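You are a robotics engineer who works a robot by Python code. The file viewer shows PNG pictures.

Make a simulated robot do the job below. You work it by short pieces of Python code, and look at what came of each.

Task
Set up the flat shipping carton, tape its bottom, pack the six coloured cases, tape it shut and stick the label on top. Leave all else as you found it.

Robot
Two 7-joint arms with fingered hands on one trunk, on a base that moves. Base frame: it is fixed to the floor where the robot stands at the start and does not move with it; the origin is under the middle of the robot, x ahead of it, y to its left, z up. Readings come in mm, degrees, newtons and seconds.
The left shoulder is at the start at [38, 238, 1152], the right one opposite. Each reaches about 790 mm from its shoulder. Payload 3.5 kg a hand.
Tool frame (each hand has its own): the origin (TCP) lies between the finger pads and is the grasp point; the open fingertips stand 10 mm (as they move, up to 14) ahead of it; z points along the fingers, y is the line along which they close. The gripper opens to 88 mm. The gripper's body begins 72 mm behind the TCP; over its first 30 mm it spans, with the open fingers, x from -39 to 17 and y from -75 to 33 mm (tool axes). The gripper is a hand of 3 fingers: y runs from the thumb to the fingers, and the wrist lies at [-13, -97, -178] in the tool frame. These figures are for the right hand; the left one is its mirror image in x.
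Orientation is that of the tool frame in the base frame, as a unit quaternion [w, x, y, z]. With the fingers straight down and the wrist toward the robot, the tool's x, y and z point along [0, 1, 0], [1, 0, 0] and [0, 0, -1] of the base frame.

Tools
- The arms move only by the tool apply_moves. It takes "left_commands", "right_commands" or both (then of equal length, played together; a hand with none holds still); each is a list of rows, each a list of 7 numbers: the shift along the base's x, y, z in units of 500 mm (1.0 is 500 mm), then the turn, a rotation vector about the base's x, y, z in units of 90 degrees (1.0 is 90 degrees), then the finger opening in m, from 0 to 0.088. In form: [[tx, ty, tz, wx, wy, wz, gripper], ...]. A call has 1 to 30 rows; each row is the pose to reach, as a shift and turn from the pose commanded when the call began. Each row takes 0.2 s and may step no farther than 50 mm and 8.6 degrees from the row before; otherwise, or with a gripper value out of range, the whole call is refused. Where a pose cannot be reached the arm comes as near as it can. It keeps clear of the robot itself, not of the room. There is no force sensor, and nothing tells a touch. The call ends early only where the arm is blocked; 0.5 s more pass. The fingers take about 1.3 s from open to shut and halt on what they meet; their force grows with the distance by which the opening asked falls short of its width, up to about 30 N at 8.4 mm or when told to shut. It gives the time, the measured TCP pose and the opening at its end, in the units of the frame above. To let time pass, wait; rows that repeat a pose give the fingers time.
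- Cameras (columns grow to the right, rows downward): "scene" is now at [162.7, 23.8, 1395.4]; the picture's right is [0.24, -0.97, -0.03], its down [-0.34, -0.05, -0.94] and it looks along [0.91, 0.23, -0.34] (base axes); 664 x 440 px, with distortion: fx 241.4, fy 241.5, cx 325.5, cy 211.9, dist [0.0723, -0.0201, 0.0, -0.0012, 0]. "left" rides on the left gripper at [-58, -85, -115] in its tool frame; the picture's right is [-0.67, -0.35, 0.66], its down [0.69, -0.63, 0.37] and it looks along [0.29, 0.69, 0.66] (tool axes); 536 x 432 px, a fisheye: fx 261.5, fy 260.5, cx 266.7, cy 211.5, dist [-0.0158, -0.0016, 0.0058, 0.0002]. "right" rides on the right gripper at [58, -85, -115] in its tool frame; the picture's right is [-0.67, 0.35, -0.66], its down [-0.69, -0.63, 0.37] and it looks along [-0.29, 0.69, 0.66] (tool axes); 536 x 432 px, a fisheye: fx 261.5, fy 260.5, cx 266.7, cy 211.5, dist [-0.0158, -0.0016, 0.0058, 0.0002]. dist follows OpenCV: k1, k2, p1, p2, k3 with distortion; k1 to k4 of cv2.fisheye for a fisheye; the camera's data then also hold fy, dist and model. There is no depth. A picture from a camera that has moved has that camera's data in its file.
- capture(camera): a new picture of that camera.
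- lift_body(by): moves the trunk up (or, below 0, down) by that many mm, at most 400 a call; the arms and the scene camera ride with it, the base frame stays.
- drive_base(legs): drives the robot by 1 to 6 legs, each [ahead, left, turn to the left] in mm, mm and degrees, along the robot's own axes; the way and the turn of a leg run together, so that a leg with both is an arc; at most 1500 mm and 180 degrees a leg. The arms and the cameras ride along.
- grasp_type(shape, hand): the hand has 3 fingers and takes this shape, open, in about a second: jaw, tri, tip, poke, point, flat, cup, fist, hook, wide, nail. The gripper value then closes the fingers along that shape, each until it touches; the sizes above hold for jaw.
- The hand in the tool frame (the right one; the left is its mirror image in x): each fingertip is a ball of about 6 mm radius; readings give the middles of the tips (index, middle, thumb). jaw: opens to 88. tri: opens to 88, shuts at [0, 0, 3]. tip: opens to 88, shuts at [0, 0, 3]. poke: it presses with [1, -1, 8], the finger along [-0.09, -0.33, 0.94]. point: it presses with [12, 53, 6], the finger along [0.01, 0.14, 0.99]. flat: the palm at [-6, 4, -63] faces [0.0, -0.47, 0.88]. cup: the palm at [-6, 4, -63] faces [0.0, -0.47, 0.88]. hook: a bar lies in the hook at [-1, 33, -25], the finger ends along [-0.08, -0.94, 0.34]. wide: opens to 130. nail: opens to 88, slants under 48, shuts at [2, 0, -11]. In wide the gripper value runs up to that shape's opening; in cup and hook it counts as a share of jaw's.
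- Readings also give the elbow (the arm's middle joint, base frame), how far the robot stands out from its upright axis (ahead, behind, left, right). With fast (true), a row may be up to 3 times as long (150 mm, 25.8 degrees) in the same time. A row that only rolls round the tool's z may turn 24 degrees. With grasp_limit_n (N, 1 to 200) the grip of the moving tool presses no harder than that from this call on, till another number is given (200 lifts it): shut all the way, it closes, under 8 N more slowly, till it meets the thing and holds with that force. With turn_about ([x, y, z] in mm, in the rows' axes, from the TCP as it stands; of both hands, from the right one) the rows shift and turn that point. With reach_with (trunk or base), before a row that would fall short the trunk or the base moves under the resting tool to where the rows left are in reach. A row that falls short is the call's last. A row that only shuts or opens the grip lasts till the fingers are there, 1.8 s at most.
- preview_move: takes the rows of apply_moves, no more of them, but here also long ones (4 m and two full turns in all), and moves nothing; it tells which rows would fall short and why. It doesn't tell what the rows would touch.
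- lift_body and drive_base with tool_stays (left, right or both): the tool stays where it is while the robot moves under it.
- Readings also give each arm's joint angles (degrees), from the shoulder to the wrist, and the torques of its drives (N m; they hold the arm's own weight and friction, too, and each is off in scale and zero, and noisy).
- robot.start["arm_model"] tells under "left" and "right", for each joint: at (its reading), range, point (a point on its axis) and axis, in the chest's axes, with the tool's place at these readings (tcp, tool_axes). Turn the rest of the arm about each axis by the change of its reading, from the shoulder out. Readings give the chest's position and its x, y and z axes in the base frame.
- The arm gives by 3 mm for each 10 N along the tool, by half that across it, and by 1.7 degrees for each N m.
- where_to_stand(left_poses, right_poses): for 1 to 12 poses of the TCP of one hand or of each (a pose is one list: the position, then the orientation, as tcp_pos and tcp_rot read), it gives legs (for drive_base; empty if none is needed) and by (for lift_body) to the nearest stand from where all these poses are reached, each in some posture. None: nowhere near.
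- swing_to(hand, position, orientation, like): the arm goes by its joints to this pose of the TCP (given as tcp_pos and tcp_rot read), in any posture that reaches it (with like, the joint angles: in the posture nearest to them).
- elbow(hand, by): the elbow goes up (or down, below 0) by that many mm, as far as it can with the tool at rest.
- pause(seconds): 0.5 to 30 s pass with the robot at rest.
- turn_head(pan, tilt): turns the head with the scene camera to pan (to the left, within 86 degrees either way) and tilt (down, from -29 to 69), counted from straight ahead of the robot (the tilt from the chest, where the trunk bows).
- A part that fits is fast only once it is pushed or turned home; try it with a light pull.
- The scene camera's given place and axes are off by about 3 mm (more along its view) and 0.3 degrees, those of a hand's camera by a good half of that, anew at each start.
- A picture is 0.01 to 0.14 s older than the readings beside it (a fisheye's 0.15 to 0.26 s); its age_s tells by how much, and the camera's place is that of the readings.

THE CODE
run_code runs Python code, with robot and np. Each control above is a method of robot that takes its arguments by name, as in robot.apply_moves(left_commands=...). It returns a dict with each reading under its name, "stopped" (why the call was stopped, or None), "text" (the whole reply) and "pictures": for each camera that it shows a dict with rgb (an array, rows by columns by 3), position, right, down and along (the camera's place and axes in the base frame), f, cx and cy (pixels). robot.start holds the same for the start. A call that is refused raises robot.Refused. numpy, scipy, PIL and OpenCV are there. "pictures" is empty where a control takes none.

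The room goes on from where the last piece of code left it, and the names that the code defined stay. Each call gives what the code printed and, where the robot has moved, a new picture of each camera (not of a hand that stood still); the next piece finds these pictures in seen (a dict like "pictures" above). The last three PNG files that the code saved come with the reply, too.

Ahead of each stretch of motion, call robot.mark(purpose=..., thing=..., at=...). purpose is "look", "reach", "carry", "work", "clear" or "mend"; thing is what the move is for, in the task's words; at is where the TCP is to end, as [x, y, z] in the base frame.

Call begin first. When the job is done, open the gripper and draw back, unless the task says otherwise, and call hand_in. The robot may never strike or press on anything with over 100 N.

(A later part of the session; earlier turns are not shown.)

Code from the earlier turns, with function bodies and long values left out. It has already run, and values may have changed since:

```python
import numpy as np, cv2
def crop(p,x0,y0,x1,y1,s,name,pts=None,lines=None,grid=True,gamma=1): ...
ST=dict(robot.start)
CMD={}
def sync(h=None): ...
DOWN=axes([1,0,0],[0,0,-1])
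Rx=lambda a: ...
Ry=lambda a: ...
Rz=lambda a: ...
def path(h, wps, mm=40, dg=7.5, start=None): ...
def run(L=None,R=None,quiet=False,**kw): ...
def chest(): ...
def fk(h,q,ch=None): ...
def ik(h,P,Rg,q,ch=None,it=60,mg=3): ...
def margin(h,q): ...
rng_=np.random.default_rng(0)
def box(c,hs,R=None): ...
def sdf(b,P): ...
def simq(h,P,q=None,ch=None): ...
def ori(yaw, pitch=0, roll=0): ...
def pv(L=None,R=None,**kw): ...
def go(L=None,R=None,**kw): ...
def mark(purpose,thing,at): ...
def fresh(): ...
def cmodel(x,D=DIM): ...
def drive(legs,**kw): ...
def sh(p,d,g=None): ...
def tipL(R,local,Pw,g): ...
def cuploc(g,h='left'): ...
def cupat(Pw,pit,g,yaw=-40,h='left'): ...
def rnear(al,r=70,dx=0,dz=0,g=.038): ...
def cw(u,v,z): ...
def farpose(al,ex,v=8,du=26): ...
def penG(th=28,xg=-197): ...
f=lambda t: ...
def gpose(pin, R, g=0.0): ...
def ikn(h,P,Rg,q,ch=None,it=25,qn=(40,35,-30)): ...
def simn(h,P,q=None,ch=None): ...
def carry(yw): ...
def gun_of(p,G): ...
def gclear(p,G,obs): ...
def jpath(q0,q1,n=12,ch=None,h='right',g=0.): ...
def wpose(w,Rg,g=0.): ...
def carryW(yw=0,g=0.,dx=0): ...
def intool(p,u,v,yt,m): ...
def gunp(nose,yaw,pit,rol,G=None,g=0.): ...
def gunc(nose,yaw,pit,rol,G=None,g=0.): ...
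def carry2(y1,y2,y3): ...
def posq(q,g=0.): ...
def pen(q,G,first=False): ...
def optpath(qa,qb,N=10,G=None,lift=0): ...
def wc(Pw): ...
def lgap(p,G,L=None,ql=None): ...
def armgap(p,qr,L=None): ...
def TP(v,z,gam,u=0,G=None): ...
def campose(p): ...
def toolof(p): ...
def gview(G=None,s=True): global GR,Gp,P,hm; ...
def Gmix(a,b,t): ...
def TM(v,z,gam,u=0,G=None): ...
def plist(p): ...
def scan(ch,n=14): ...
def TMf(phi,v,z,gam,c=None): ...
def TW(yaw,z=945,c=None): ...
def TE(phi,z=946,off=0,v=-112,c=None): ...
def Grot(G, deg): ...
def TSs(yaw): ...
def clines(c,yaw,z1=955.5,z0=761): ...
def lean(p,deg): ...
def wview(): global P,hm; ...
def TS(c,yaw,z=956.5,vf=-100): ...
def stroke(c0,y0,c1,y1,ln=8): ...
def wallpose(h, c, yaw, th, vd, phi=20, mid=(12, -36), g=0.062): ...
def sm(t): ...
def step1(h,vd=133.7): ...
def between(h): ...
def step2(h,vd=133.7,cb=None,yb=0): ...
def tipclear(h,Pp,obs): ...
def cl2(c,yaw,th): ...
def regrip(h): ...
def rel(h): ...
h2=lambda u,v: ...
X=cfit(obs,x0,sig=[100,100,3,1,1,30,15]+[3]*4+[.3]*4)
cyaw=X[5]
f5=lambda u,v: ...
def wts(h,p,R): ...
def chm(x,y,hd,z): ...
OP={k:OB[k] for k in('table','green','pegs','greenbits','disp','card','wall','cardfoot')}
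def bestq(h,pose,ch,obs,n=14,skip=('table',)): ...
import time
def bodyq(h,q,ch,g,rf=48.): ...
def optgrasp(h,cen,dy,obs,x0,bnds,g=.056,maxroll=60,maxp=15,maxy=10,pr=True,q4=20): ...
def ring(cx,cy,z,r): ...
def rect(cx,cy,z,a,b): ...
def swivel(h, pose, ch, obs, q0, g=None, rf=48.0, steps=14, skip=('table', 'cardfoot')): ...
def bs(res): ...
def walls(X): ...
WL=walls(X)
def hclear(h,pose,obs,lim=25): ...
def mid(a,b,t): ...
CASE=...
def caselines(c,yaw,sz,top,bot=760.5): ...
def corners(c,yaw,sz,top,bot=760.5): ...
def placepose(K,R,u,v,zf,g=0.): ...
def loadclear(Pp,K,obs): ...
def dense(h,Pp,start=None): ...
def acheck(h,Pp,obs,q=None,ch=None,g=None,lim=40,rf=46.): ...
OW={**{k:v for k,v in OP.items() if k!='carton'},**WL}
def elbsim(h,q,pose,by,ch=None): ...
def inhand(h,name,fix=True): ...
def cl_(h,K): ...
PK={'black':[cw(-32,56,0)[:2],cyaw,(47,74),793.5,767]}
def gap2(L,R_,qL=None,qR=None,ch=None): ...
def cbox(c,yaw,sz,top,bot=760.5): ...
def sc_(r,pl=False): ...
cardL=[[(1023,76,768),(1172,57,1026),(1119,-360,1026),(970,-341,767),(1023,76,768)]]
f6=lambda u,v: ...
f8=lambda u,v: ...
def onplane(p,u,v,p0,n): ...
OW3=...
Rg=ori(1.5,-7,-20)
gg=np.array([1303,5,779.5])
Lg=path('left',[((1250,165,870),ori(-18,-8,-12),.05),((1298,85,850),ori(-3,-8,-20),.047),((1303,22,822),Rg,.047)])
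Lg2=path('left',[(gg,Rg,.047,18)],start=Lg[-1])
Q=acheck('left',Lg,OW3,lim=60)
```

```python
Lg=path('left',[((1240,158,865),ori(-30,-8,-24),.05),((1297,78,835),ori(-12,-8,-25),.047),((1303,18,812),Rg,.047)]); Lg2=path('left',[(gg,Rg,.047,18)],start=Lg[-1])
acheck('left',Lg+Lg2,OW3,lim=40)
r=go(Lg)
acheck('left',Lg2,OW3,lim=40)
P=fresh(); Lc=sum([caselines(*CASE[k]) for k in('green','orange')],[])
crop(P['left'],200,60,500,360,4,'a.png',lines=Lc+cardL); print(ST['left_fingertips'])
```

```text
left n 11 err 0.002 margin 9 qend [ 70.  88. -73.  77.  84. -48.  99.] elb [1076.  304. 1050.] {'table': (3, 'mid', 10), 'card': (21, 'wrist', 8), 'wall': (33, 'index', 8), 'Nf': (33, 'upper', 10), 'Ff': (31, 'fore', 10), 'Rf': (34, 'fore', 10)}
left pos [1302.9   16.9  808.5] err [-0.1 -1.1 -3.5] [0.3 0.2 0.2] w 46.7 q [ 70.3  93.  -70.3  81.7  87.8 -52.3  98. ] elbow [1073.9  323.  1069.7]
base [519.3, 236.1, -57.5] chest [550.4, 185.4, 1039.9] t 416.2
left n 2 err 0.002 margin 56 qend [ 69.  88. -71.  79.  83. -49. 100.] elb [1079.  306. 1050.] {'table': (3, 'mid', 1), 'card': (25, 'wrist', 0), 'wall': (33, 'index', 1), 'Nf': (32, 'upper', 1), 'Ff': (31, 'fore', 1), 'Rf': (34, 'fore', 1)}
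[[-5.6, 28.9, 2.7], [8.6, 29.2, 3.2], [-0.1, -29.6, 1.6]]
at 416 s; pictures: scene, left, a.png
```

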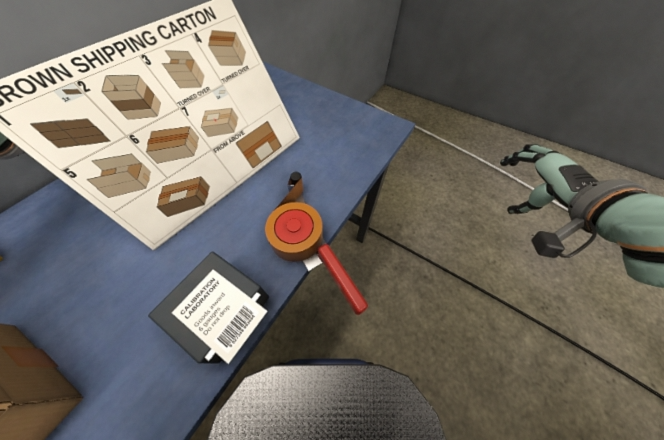

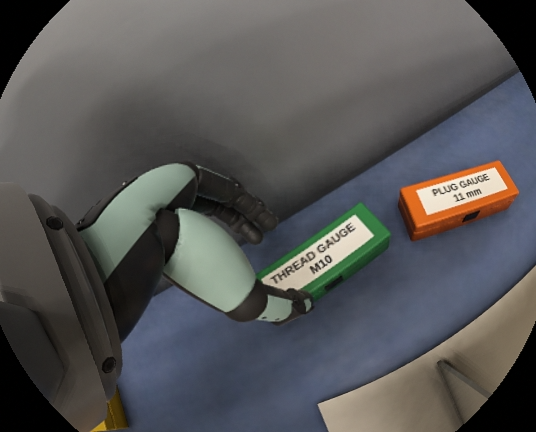

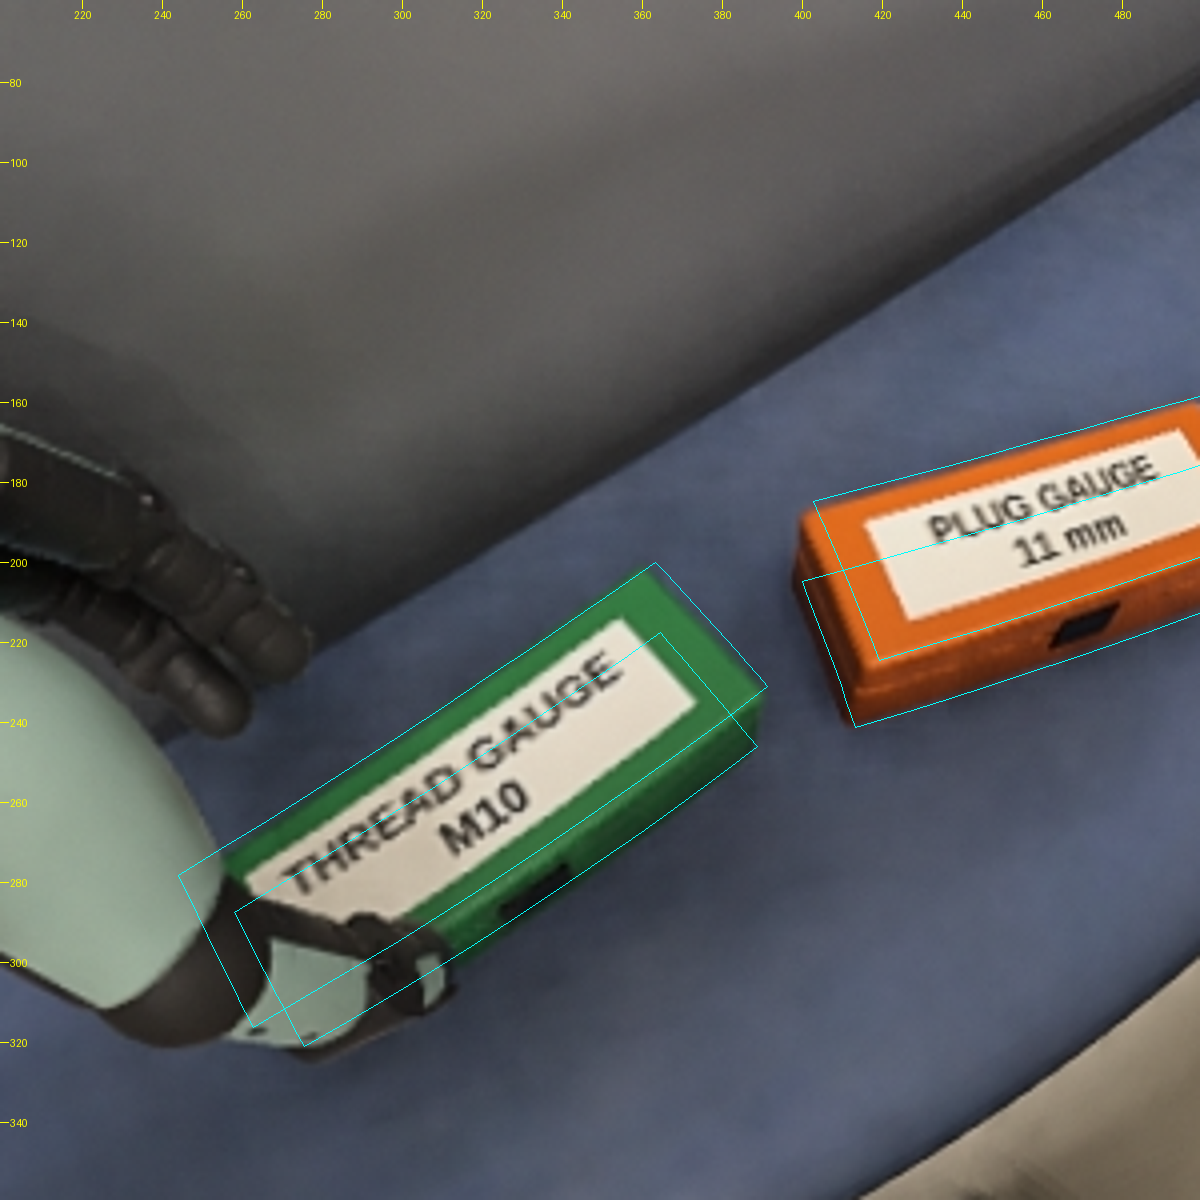

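```python
gg=np.array([1303,5,780.5])
r=go(path('left',[(gg,Rg,.047,16)]))
r=run([sh(CMD['left'],0,0.0)],grasp_limit_n=15); print(ST['left_fingertips'])
def chm(x,y,hd,z):
    zs=[1040,1147.5,1210,1380]; R=(Rz(hd)*Ry(np.interp(z,zs,[16.5,8.19,4.56,0]))).as_matrix(); return np.array([x,y,0])+Rz(hd).apply([np.interp(z,zs,[58,14.8,-1.8,-22]),0,z]),R
Kg=inhand('left','green'); print(Kg.mean(0))
Lo=path('left',[((1303,10,808),Rg,0),((1297,78,840),ori(-12,-8,-25),0),((1245,160,900),ori(-25,-10,-22),0),((1190,195,1000),ori(-20,-14,-20),0)])
Q=acheck('left',Lo,OW3,g=.032); print(Q[::3].round())
def turnsim(q,pose,hd0,hd1,z=1040):
    for hd in np.linspace(hd0,hd1,9)[1:]:
        ch=chm(519,236,hd,z); q,e=ik('left',pose[0],pose[1],q,ch)
    print('turn',q.round(),round(e,3),fk('left',q,ch)[2][3].round()); return q,ch
for hd in(-20,-14):
    q,ch=turnsim(Q[-1],Lo[-1],-57.5,hd)
    Rp=ori(cyaw,-23,-20); pl=placepose(Kg,Rp,-26,-62,767.3); print(wc(pl[0]))
    Lp=path('left',[((1040,320,1010),ori(-5,-21,-20),0),((pl[0][0]+3,pl[0][1],985),Rp,0),((pl[0][0]+2,pl[0][1],830),Rp,0),(pl[0],Rp,0,15)],start=Lo[-1])
    Qp=acheck('left',Lp,OW3,q=q,ch=ch,g=.04); print(loadclear(Lp,Kg,WL)); print(Qp[::3].round())
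```

```text
left pos [1301.9    3.5  777.5] err [-1.1 -1.5 -3. ] [-0.1  0.3  0. ] w 46.5 q [ 71.2  89.  -74.7  79.   83.6 -48.1 100.3] elbow [1075.9  306.2 1054. ]
base [519.3, 236.1, -57.5] chest [550.3, 185.7, 1039.7] t 417.1
left pos [1301.9    3.8  777.6] err [-1.1 -1.2 -2.9] [ 0.1 -0.1 -0. ] w 30.1 q [ 71.1  89.  -74.7  79.1  83.4 -48.1 100.4] elbow [1076.8  305.2 1053.2]
base [519.2, 236.1, -57.6] chest [550.2, 185.8, 1039.7] t 418.6
[[-4.7, 20.4, 3.3], [8.8, 19.4, 2.6], [-0.6, -21.8, 1.1]]
[-5.5 -0.1  9.5]
left n 9 err 0.001 margin 8 qend [ 65. 139. -65. 101. 152. -61.  37.] elb [ 938.  455. 1210.] {'table': (33, 'mid', 0), 'card': (20, 'wrist', 0), 'wall': (36, 'index', 0)}
[[ 73.  92. -74.  80.  87. -51.  98.]
 [ 63. 112. -72.  88. 128. -37.  43.]
 [ 65. 129. -72.  97. 147. -49.  28.]]
turn [  90.   57.  -36.   77.  116. -107.   75.] 0.0 [1005.  481. 1047.]
[-22.2 -53.8 790.8]
left n 14 err 0.001 margin 6 qend [ 39. 102. -41. 137.  88. -53.  94.] elb [ 859.  675. 1084.] {'table': (9, 'mid', 13), 'Nw': (35, 'ring', 13), 'Nf': (-1, 'wrist', 13), 'Ff': (32, 'mid', 3), 'Lf': (18, 'fore', 13), 'pblue': (24, 'palm', 13)}
{'Ff': 30, 'Rw': 15, 'Rf': 15}
[[  87.   64.  -36.   87.  120. -108.   83.]
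 [  77.   86.  -30.  112.  132. -104.   96.]
 [  56.  119.  -23.  131.  139.  -73.   83.]
 [  47.  112.  -35.  138.  110.  -56.   87.]
 [  41.  104.  -40.  137.   92.  -53.   93.]]
turn [  95.   46.  -38.   68.  113. -107.   71.] 0.0 [ 990.  471. 1050.]
[-22.2 -53.8 790.8]
left n 14 err 0.001 margin 11 qend [ 41.  84. -33. 132.  93. -74.  95.] elb [ 847.  691. 1000.] {'table': (9, 'mid', 13), 'Nw': (35, 'ring', 13), 'Nf': (-16, 'fore', 13), 'Ff': (32, 'mid', 3), 'Lf': (-12, 'fore', 13), 'pblue': (24, 'palm', 13)}
{'Ff': 30, 'Rw': 15, 'Rf': 15}
[[  92.   53.  -38.   80.  117. -109.   80.]
 [  84.   74.  -35.  107.  129. -109.   98.]
 [  69.   95.  -26.  128.  134.  -96.  101.]
 [  50.   91.  -28.  133.  110.  -80.   97.]
 [  42.   85.  -32.  133.   96.  -75.   96.]]
at 419 s; pictures: scene, left
```

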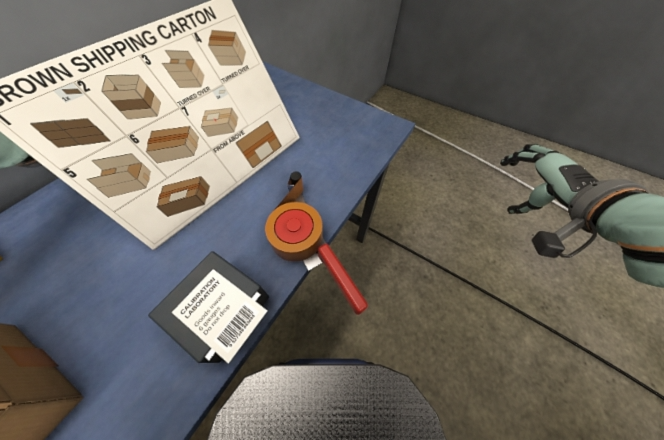

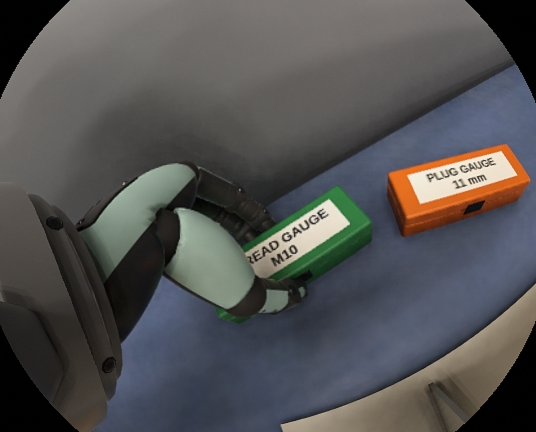

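```python
Kg=Kg+Rg.inv().apply([1,1.3,3.0])
Lo=path('left',[((1303,10,808),Rg,0),((1297,78,840),ori(-12,-8,-25),0),((1245,160,900),ori(-25,-10,-22),0),((1185,190,990),ori(-22,-14,-20),0)])
mark('carry','green case',cw(-24,-54,788))
r=go(Lo)
r=drive([[0,0,39.5]],tool_stays='left'); print(ST['left_fingertips'])
P=fresh(); crop(P['left'],150,100,450,400,4,'a.png',lines=cl_('left',Kg))
```

```text
left pos [1185.1  189.4  986.1] err [ 0.1 -0.6 -3.9] [0.  0.  0.3] w 29.2 q [ 71.7 137.4 -68.4 103.2 147.7 -62.1  39. ] elbow [ 945.5  461.9 1192.5]
base [519.2, 236.2, -57.6] chest [548.6, 187.0, 1040.3] t 420.9
left pos [1186.5  197.4  987.9] err [ 1.5  7.4 -2.1] [-0. -0.  1.] w 29.2 q [ 95.9  57.8 -49.6  76.  118.3 -96.7  69.1] elbow [ 990.2  498.8 1071.3]
right pos [ 874.  -203.5  885.1] err [0. 0. 0.] [0. 0. 0.] w 67.1 q [-19.2 103.3  23.1 144.3  35.8 -60.6 107.9] elbow [ 481.5 -312.  1095.7]
base [517.8, 235.8, -17.4] chest [571.9, 217.0, 1039.7] t 427.0
took 6.1
[[-4.5, 18.7, 2.7], [8.8, 19.4, 2.6], [-0.6, -21.8, 1.1]]
at 427 s; pictures: scene, right, left, a.png
```

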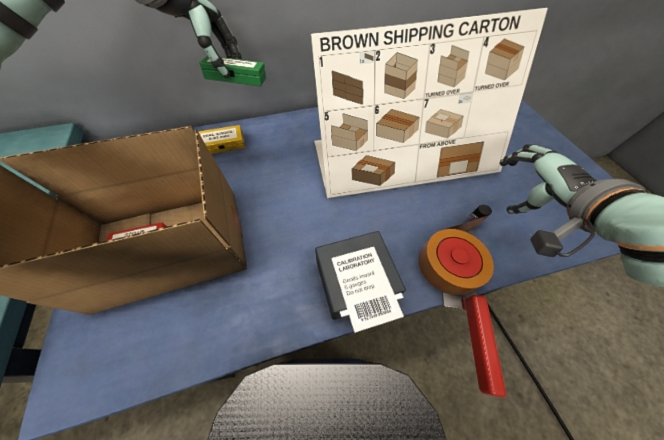

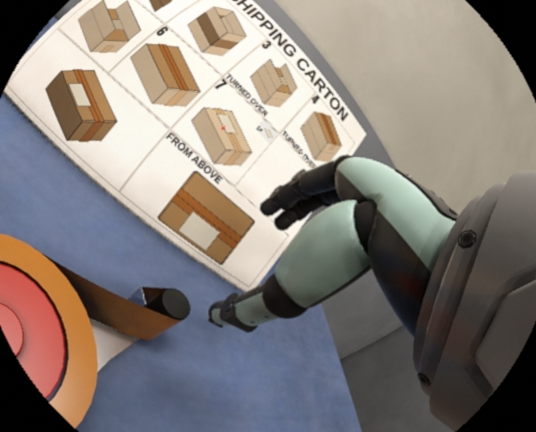

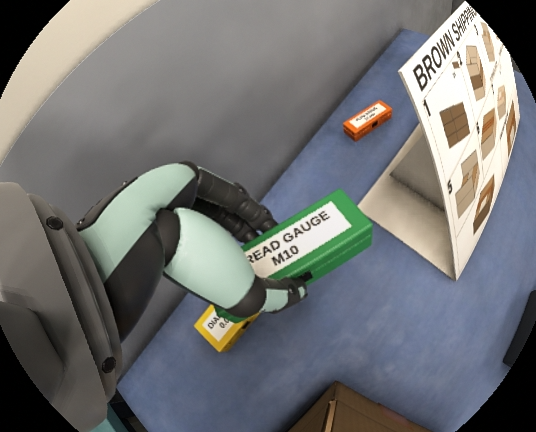

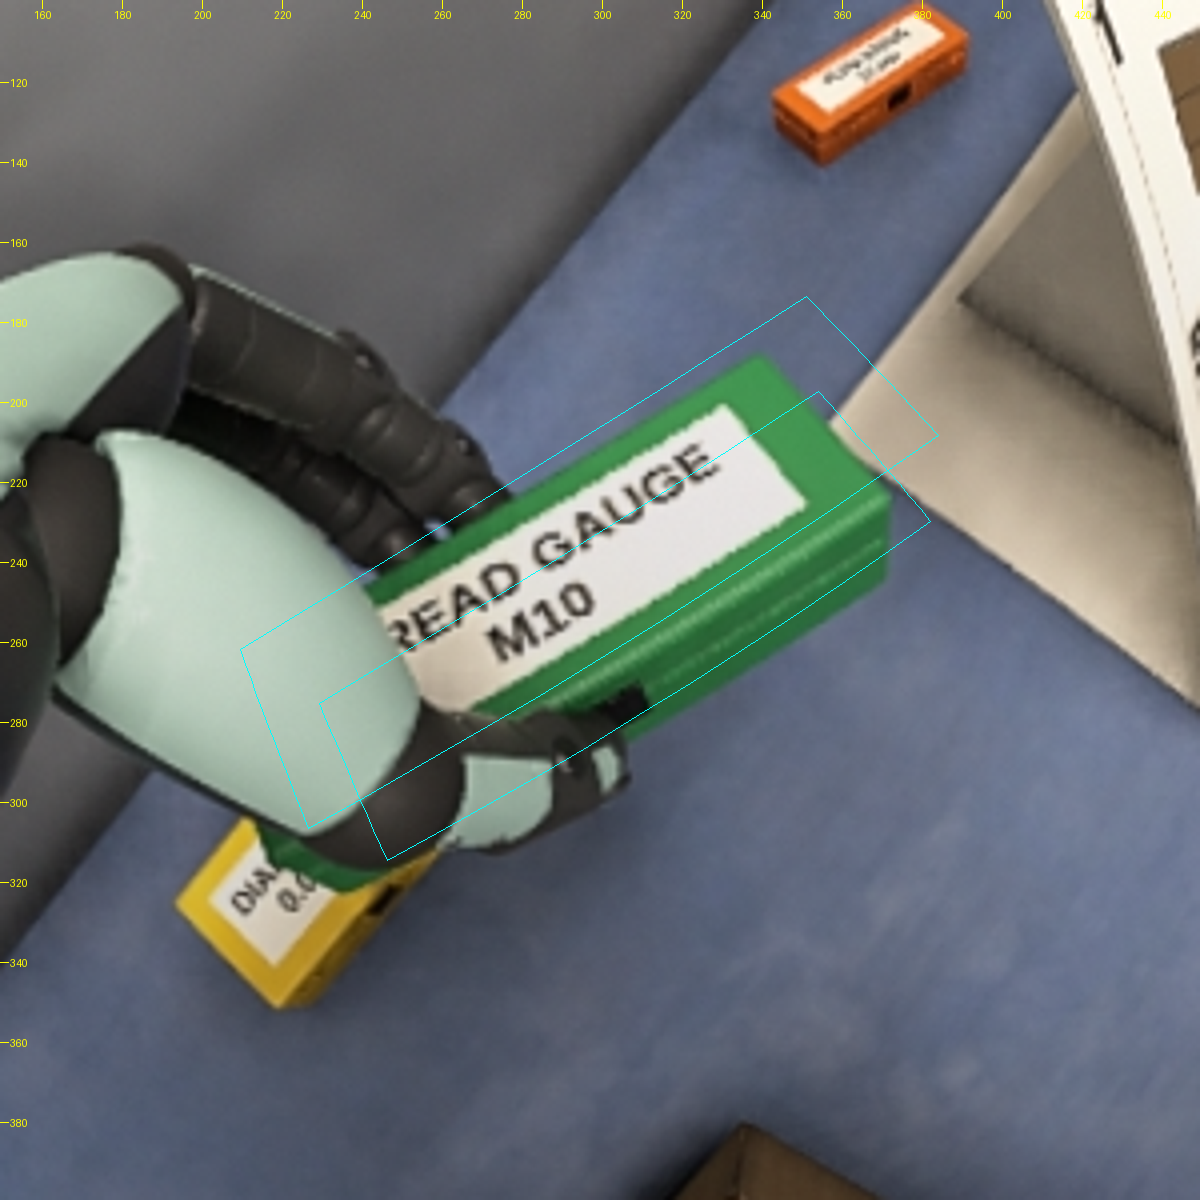

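```python
sync('left'); print(CMD['left'])
Rp=ori(cyaw,-24,-20); pl=placepose(Kg,Rp,-27,-62,767.3); print(wc(pl[0]))
La=path('left',[((1050,310,1012),ori(-8,-21,-20),0),((pl[0][0]+4,pl[0][1],990),Rp,0),((pl[0][0]+3,pl[0][1],978),Rp,0,7)])
Lb=path('left',[((pl[0][0]+2,pl[0][1],830),Rp,0),(pl[0],Rp,0,15)],start=La[-1])
for by in(0,60,100):
    q=elbsim('left',ST['left_joint angles'],CMD['left'],by) if by else None
    Qp=acheck('left',La+Lb,OW3,q=q,g=.04); print(Qp[::4].round())
print(loadclear(La+Lb,Kg,WL))
```

```text
[array([1186.5,  197.4,  987.9]), Rotation.from_matrix(array([[ 0.3,  0.9, -0.3],
                            [ 0.9, -0.4, -0.2],
                            [-0.3, -0.2, -0.9]])), 0.0]
[-25.  -54.9 788.5]
left n 16 err 0.002 margin 8 qend [ 59.  98. -60. 135.  89. -55.  93.] elb [ 860.  676. 1077.] {'table': (6, 'mid', 15), 'Nw': (33, 'thumb', 15), 'Nf': (-1, 'wrist', 15), 'Ff': (32, 'mid', 3), 'Lf': (15, 'fore', 15), 'Rf': (37, 'mid', 3), 'pblue': (23, 'palm', 15)}
[[ 94.  64. -49.  85. 121. -97.  75.]
 [ 89.  90. -46. 113. 135. -96.  91.]
 [ 81. 108. -45. 131. 135. -82.  91.]
 [ 64. 102. -57. 136. 100. -58.  91.]]
left n 16 err 0.0 margin 7 qend [ 94. 100. -99. 135.  85. -47.  94.] elb [ 868.  663. 1109.] {'table': (6, 'mid', 15), 'Nw': (33, 'thumb', 15), 'Nf': (-1, 'wrist', 15), 'Ff': (32, 'mid', 3), 'Lf': (26, 'fore', 15), 'Rf': (37, 'mid', 3), 'pblue': (23, 'palm', 15)}
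[[113.  70. -80.  85. 129. -78.  65.]
 [118.  95. -82. 114. 135. -84.  82.]
 [117. 109. -83. 132. 133. -80.  90.]
 [ 99. 103. -96. 137.  97. -53.  90.]]
left n 16 err 0.0 margin 8 qend [ 118.   97. -127.  135.   81.  -40.   95.] elb [ 875.  651. 1133.] {'table': (6, 'mid', 15), 'Nw': (33, 'thumb', 15), 'Nf': (-1, 'wrist', 15), 'Ff': (32, 'mid', 3), 'Lf': (34, 'fore', 15), 'Rf': (37, 'mid', 3), 'pblue': (23, 'palm', 15)}
[[ 127.   70. -103.   85.  138.  -67.   56.]
 [ 141.   94. -109.  114.  136.  -76.   77.]
 [ 143.  109. -111.  131.  131.  -79.   89.]
 [ 124.  102. -124.  136.   94.  -48.   89.]]
{'Nw': 39, 'Ff': 32, 'Rw': 15, 'Rf': 15}
at 427 s; pictures: none, as the robot has not moved
```

```python
Rp=ori(cyaw,-25,-19); pl=placepose(Kg,Rp,-26,-62,767.3); print(wc(pl[0]))
La=path('left',[((1050,310,1012),ori(-8,-21,-20),0),((pl[0][0]+4,pl[0][1],990),Rp,0),((pl[0][0]+3,pl[0][1],978),Rp,0,7)])
r=go(La)
P=fresh(); crop(P['left'],150,60,520,430,3,'a.png',lines=cl_('left',Kg)+sum([caselines(*v) for v in PK.values()],[])+cmodel(X)[1])
Lb=path('left',[((pl[0][0]+2,pl[0][1],830),Rp,0),(pl[0],Rp,0,15)]); acheck('left',Lb,OW3,g=.04);
```

```text
[-23.9 -55.  788.1]
left pos [982.8 349.7 977.4] err [-2.   1.5 -0.6] [ 0.3 -0.   0.1] w 29.2 q [ 82.8 107.1 -46.  130.7 136.2 -84.9  92.8] elbow [ 830.6  680.1 1135.2]
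base [517.8, 235.8, -17.4] chest [572.5, 217.7, 1041.3] t 429.7
left n 7 err 0.002 margin 9 qend [ 60.  97. -61. 134.  91. -57.  93.] elb [ 865.  674. 1075.] {'table': (5, 'mid', 6), 'Nw': (34, 'thumb', 6), 'Nf': (4, 'wrist', 6), 'Lf': (17, 'fore', 6), 'pblue': (24, 'palm', 6)}
at 430 s; pictures: scene, left, a.png
```

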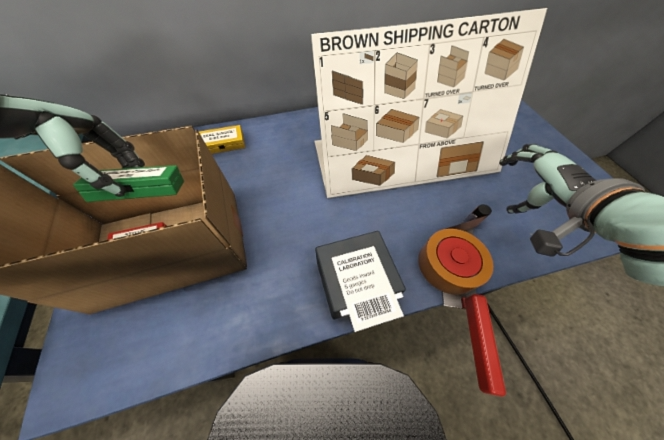

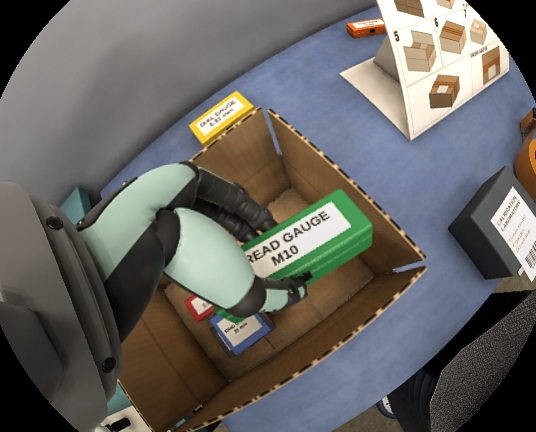

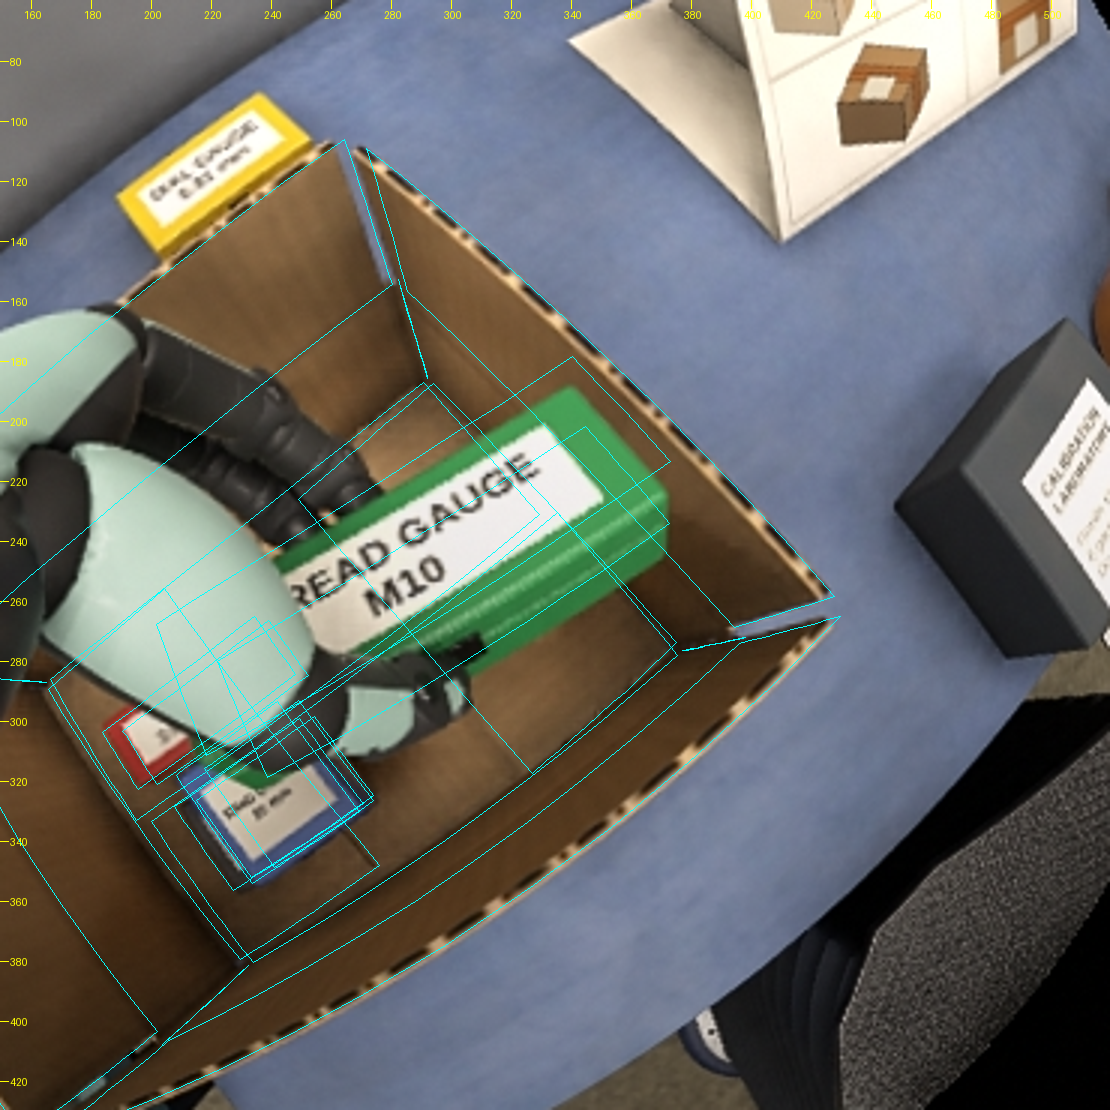

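```python
pl[0]=pl[0]+[1,-1,1.0]
Lb=path('left',[((pl[0][0]+2,pl[0][1],830),Rp,0),(pl[0],Rp,0,15)])
r=go(Lb); print(ST['left_fingertips'])
r=run([sh(CMD['left'],[0,0,-1],.042)]); print(ST['left_fingertips'])
P=fresh(); PK['green']=[cw(-27,-62,0)[:2],cyaw,(31,100),793,767]
crop(P['left'],150,60,520,430,3,'a.png',lines=sum([caselines(*v) for v in PK.values()],[])+cmodel(X)[1])
```

```text
left pos [982.7 348.3 788.7] err [-0.1  1.1 -0.4] [ 0.2 -0.1  0.1] w 28.5 q [ 59.   97.2 -58.4 134.7  91.6 -58.1  93.8] elbow [ 864.   674.7 1074.7]
base [517.8, 235.8, -17.4] chest [572.4, 217.7, 1041.3] t 431.6
[[-4.5, 18.7, 2.7], [8.8, 19.4, 2.6], [0.6, -22.3, 1.6]]
left pos [981.8 347.4 787.1] err [-1.   0.2 -1. ] [ 0.2 -0.1  0.1] w 33.3 q [ 59.   97.  -58.4 134.6  91.4 -58.2  93.9] elbow [ 863.6  678.7 1070.8]
base [517.8, 235.8, -17.4] chest [572.3, 217.6, 1041.3] t 432.3
[[-5.2, 20.8, 2.9], [8.5, 21.6, 3.1], [1.2, -25.6, 2.2]]
at 433 s; pictures: scene, left, a.png
```

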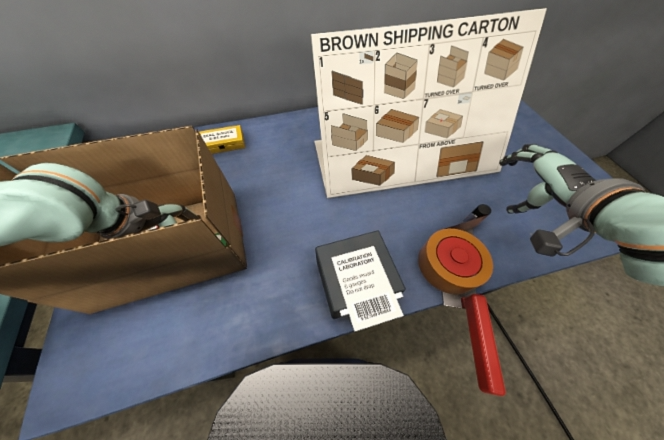

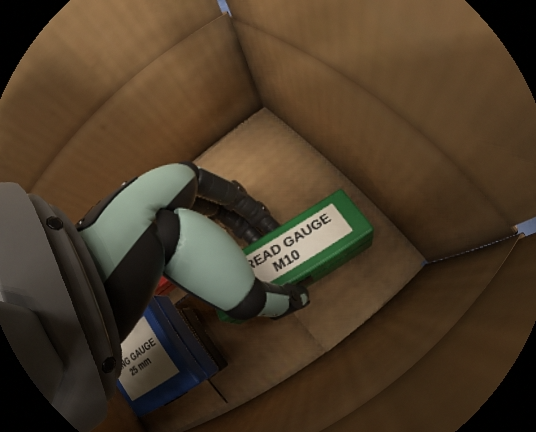

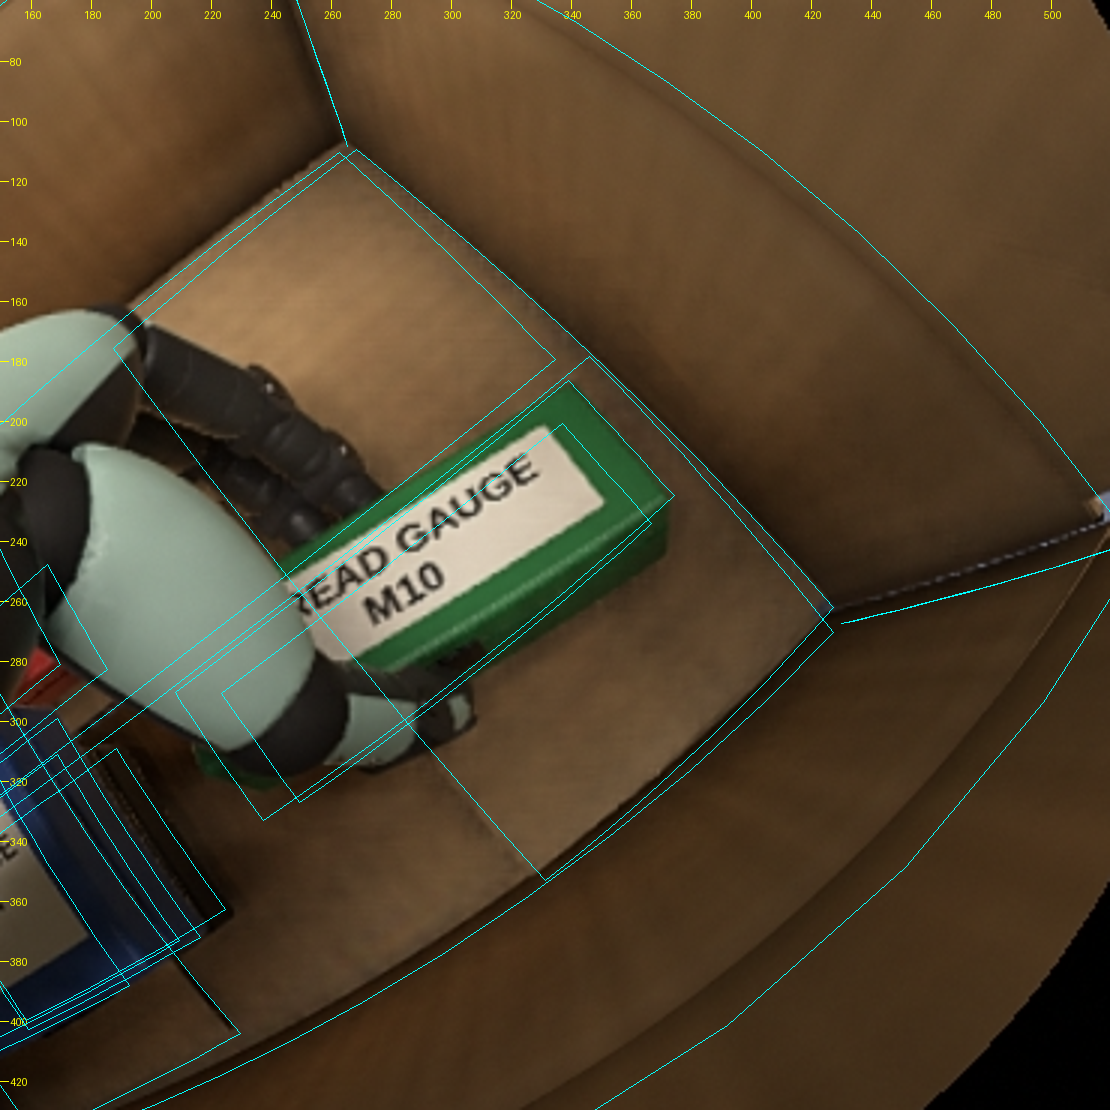

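```python
p0=CMD['left'][0].copy()
PK['green'][1]=cyaw-5.5
OW3={**OW,'strut':OP['strut'],'yellow':cbox(*CASE['yellow']),**{'p'+k:cbox(*v) for k,v in PK.items() if k!='green'}}
la=np.array([np.sin(np.radians(21)),np.cos(np.radians(21)),0]); wa=np.array([la[1],-la[0],0])
def turnsim(q,pose,hd0,hd1,z=1040,ex=0):
    mx=0
    for hd in np.linspace(hd0,hd1,9)[1:]:
        ch=chm(518.5,236,hd,z); q,e=ik('left',pose[0],pose[1],q,ch); mx=max(mx,e)
    print('turn',q.round(),round(mx,3),fk('left',q,ch)[2][3].round()); return q,ch
for (wp,wR) in(((1220,175,950),ori(-25,-8,-30)),((1210,170,920),ori(-30,-4,-30))):
  Lo=path('left',[(p0+[0,0,3],Rp,.044),(p0+[0,0,45],Rp,.044),(p0+[3,0,195],Rp,.044),((1090,265,1005),ori(-12,-16,-22),.048),(wp,wR,.05)])
  Q=acheck('left',Lo,OW3,lim=30)
  q,ch=turnsim(Q[-1],Lo[-1],-17.4,-57.5)
  for off,roll,pt in((24,-50,-4),(18,-46,-6),(24,-44,-6)):
    Ro_=Rz(-21)*Ry(-pt)*Rx(roll)*DOWN; og=np.r_[CASE['orange'][0],780]+la*off+wa*2
    Lg=path('left',[((1295,110,860),Rz(-26)*Ry(-pt)*Rx(roll+4)*DOWN,.05),(og+la*70+[0,0,40],Ro_,.05),(og+la*22+[0,0,26],Ro_,.05),(og,Ro_,.05,18)],start=Lo[-1])
    Qg=acheck('left',Lg,OW3,q=q,ch=ch,lim=36)
```

```text
left n 16 err 0.0 margin 9 qend [ 87.  52. -42.  68. 113. -83.  54.] elb [ 994.  483. 1024.] {'table': (7, 'mid', 0), 'Nf': (6, 'wrist', 0), 'Ff': (23, 'mid', 9), 'Lf': (19, 'fore', 0), 'Rf': (28, 'mid', 9), 'pblue': (27, 'palm', 0)}
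turn [ 71. 132. -79.  98. 160. -46.  16.] 0.001 [ 968.  453. 1180.]
left n 12 err 0.146 margin 3 qend [ 62.  75. -62.  60. 136. -20.  29.] elb [1077.  265.  988.] {'table': (2, 'mid', 11), 'wall': (17, 'palm', 7), 'Nf': (5, 'upper', 11), 'Ff': (-18, 'upper', 11), 'Rf': (-19, 'upper', 11)}
left n 13 err 0.106 margin 3 qend [ 68.  75. -70.  59. 130. -23.  38.] elb [1079.  252. 1001.] {'table': (1, 'mid', 12), 'card': (35, 'fore', 12), 'wall': (19, 'palm', 8), 'Nf': (12, 'upper', 12), 'Ff': (-3, 'upper', 12), 'Rf': (-2, 'upper', 12)}
left n 12 err 0.063 margin 3 qend [ 65.  74. -62.  59. 121. -27.  44.] elb [1078.  257.  994.] {'table': (1, 'mid', 11), 'wall': (17, 'palm', 7), 'Nf': (8, 'upper', 11), 'Ff': (-11, 'upper', 11), 'Rf': (-11, 'upper', 11)}
left n 16 err 0.0 margin 9 qend [ 81.  52. -41.  73. 109. -77.  49.] elb [ 989.  495. 1000.] {'table': (7, 'mid', 0), 'Nf': (2, 'upper', 15), 'Ff': (23, 'mid', 9), 'Lf': (7, 'upper', 15), 'Rf': (28, 'mid', 9), 'pblue': (27, 'palm', 0)}
turn [ 76. 132. -87. 102. 160. -37.   6.] 0.001 [ 969.  459. 1172.]
left n 12 err 0.146 margin 3 qend [ 62.  75. -62.  60. 136. -20.  29.] elb [1077.  265.  988.] {'table': (2, 'mid', 11), 'wall': (17, 'palm', 7), 'Nf': (5, 'upper', 11), 'Ff': (-18, 'upper', 11), 'Rf': (-19, 'upper', 11)}
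left n 13 err 0.106 margin 3 qend [ 68.  75. -70.  59. 130. -23.  38.] elb [1079.  252. 1001.] {'table': (1, 'mid', 12), 'card': (35, 'fore', 12), 'wall': (19, 'palm', 8), 'Nf': (12, 'upper', 12), 'Ff': (-3, 'upper', 12), 'Rf': (-2, 'upper', 12)}
left n 12 err 0.063 margin 3 qend [ 65.  74. -62.  59. 121. -27.  44.] elb [1078.  257.  994.] {'table': (1, 'mid', 11), 'wall': (17, 'palm', 7), 'Nf': (8, 'upper', 11), 'Ff': (-11, 'upper', 11), 'Rf': (-11, 'upper', 11)}
at 433 s; pictures: none, as the robot has not moved
```

```python
OBo={k:OW3[k] for k in('card','strut','wall','Nf','Ff','Rf','Lf')}
def pscore(h,Pp,q,ch,obs,g=.05,skipw=True):
    Q,E=simq(h,Pp,q,ch); m=1e9
    for x in Q:
        _,_,B,r,tag=bodyq(h,x,ch,g,46.); m=min(m,min((sdf(b,B)-r).min()+(8 if n=='wall' else 0) for n,b in obs.items()))
    return min(m,min(margin(h,x) for x in Q)*2.5)-E.max()*300,Q
def oR(y,p,r): return Rz(y)*Ry(-p)*Rx(r)*DOWN
def orange_path(x,start):
    Ro_=oR(-21,x[0],x[1]); og=np.r_[CASE['orange'][0],780]+la*x[2]+wa*2
    return path('left',[(x[3:6],oR(*x[6:9]),.05),(og+la*x[9]+[0,0,32],oR(-21+x[10],x[0],x[1]+x[11]),.05),(og,Ro_,.05,22)],start=start)
def rsearch(f,x0,sg,lo,hi,n=250,tmax=50):
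    x=np.array(x0,float); fx=f(x); t0=time.time(); sg=np.array(sg,float)
    for i in range(n):
        y=np.clip(x+sg*rng_.normal(size=len(x))*(rng_.random(len(x))<.45)*(1-.7*i/n),lo,hi); fy=f(y)
        if fy>fx: x,fx=y,fy
        if time.time()-t0>tmax: break
    print('best',round(fx,1),'iters',i,x.round().tolist()); return x
wp,wR=(1200,185,975),ori(-28,-10,-18)
Lo=path('left',[(p0+[0,0,3],Rp,.044),(p0+[0,0,45],Rp,.044),(p0+[3,0,195],Rp,.044),((1090,270,1012),ori(-14,-16,-19),.048),(wp,wR,.05)])
Q=acheck('left',Lo,OW3,lim=30); qT,chT=turnsim(Q[-1],Lo[-1],-17.4,-57.5)
f=lambda x:pscore('left',orange_path(x,Lo[-1]),qT,chT,OBo)[0]-.3*x[2]
xo=rsearch(f,[-3,-48,22, 1275,110,860,-28,-5,-35, 35,0,0],[2,4,3,15,15,15,8,5,8,8,4,4],[-7,-56,12,1230,60,820,-60,-25,-60,15,-10,-10],[5,-35,28,1320,170,930,0,15,-10,60,10,10],n=300)
Qg=acheck('left',orange_path(xo,Lo[-1]),OW3,q=qT,ch=chT,lim=40); print(Qg[::2].round())
```

```text
left n 15 err 0.0 margin 9 qend [ 93.  53. -45.  72. 113. -95.  59.] elb [ 996.  478. 1052.] {'table': (7, 'mid', 0), 'Nf': (6, 'wrist', 0), 'Ff': (29, 'mid', 9), 'Lf': (19, 'fore', 0), 'pblue': (27, 'palm', 0)}
turn [ 54. 138. -62. 101. 157. -50.  20.] 0.001 [ 946.  436. 1222.]
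best 16.2 iters 299 [2.0, -47.0, 28.0, 1242.0, 60.0, 828.0, -28.0, -1.0, -34.0, 36.0, 9.0, -1.0]
left n 12 err 0.002 margin 10 qend [  92.   76. -118.   64.   65.   15.  103.] elb [1079.  229. 1056.] {'table': (6, 'mid', 11), 'card': (28, 'cam', 5), 'wall': (34, 'mid', 8), 'Nf': (36, 'upper', 9), 'Ff': (28, 'fore', 6), 'Rf': (31, 'fore', 6), 'strut': (36, 'cam', 11)}
[[  53.  134.  -63.  102.  154.  -42.   20.]
 [  51.  122.  -64.  100.  148.  -27.   19.]
 [  50.  109.  -65.   94.  146.  -15.   14.]
 [  62.   98.  -73.   86.  117.   -9.   45.]
 [  94.   85. -115.   75.  113.    9.   59.]
 [  89.   80. -110.   69.   71.   10.   96.]]
at 433 s; pictures: none, as the robot has not moved
```

```python
mark('reach','orange case',np.r_[CASE['orange'][0],780]+la*26)
r=go(Lo[:8]); P=fresh(); Pg=P
crop(P['left'],150,60,520,430,3,'a.png',lines=sum([caselines(*v) for v in PK.values()],[]))
r=go(Lo[8:])
r=drive([[0,0,-41]],tool_stays='left'); sync('left')
def chT_(): return chest()
f=lambda x:pscore('left',orange_path(x,CMD['left']),None,chest(),OBo)[0]-.15*x[2]
Qg=acheck('left',orange_path(xo,CMD['left']),OW3,lim=40); print(Qg[::2].round())
```

```text
left pos [1011.   326.1  990.1] err [-0.8 -1.8 -0.2] [ 0.   0.  -0.1] w 44.1 q [ 85.6  98.4 -45.6 124.2 134.4 -90.5  94.3] elbow [ 869.2  663.  1120.7]
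base [517.8, 235.8, -17.4] chest [572.6, 217.5, 1041.5] t 435.6
left pos [1200.3  185.5  974.6] err [ 0.3  0.5 -0.4] [-0.1  0.1 -0.1] w 48.6 q [ 94.2  54.2 -47.4  72.5 114.  -94.2  59.6] elbow [ 994.3  482.2 1056.7]
base [517.8, 235.8, -17.4] chest [572.9, 217.2, 1041.6] t 437.5
left pos [1200.9  181.7  972.8] err [ 0.9 -3.3 -2.2] [ 0.3 -0.2 -0.3] w 48.6 q [ 62.1 138.  -66.9 101.9 152.1 -53.1  24. ] elbow [ 947.   441.9 1208.3]
right pos [ 496.3 -330.3  884.2] err [0. 0. 0.] [0. 0. 0.] w 67.1 q [-18.7 103.7  22.3 144.   35.5 -60.3 108.3] elbow [ 131.2 -153.7 1100.6]
base [515.2, 240.0, -58.7] chest [546.3, 186.8, 1041.3] t 443.9
took 6.4
left n 12 err 0.001 margin 11 qend [ 60.  77. -64.  64. 132. -12.  25.] elb [1076.  271.  995.] {'table': (6, 'mid', 11), 'card': (28, 'cam', 5), 'wall': (34, 'mid', 8), 'Nf': (9, 'upper', 11), 'Ff': (-12, 'upper', 11), 'Rf': (-12, 'upper', 11), 'strut': (36, 'cam', 11)}
[[ 62. 133. -69. 102. 149. -44.  23.]
 [ 61. 122. -74. 100. 145. -28.  20.]
 [ 63. 110. -80.  94. 153. -15.   6.]
 [ 70. 100. -85.  86. 138.  -6.  24.]
 [ 80.  88. -97.  75. 136.   4.  32.]
 [ 64.  82. -73.  68. 131.  -6.  30.]]
at 444 s; pictures: scene, right, left, a.png
```

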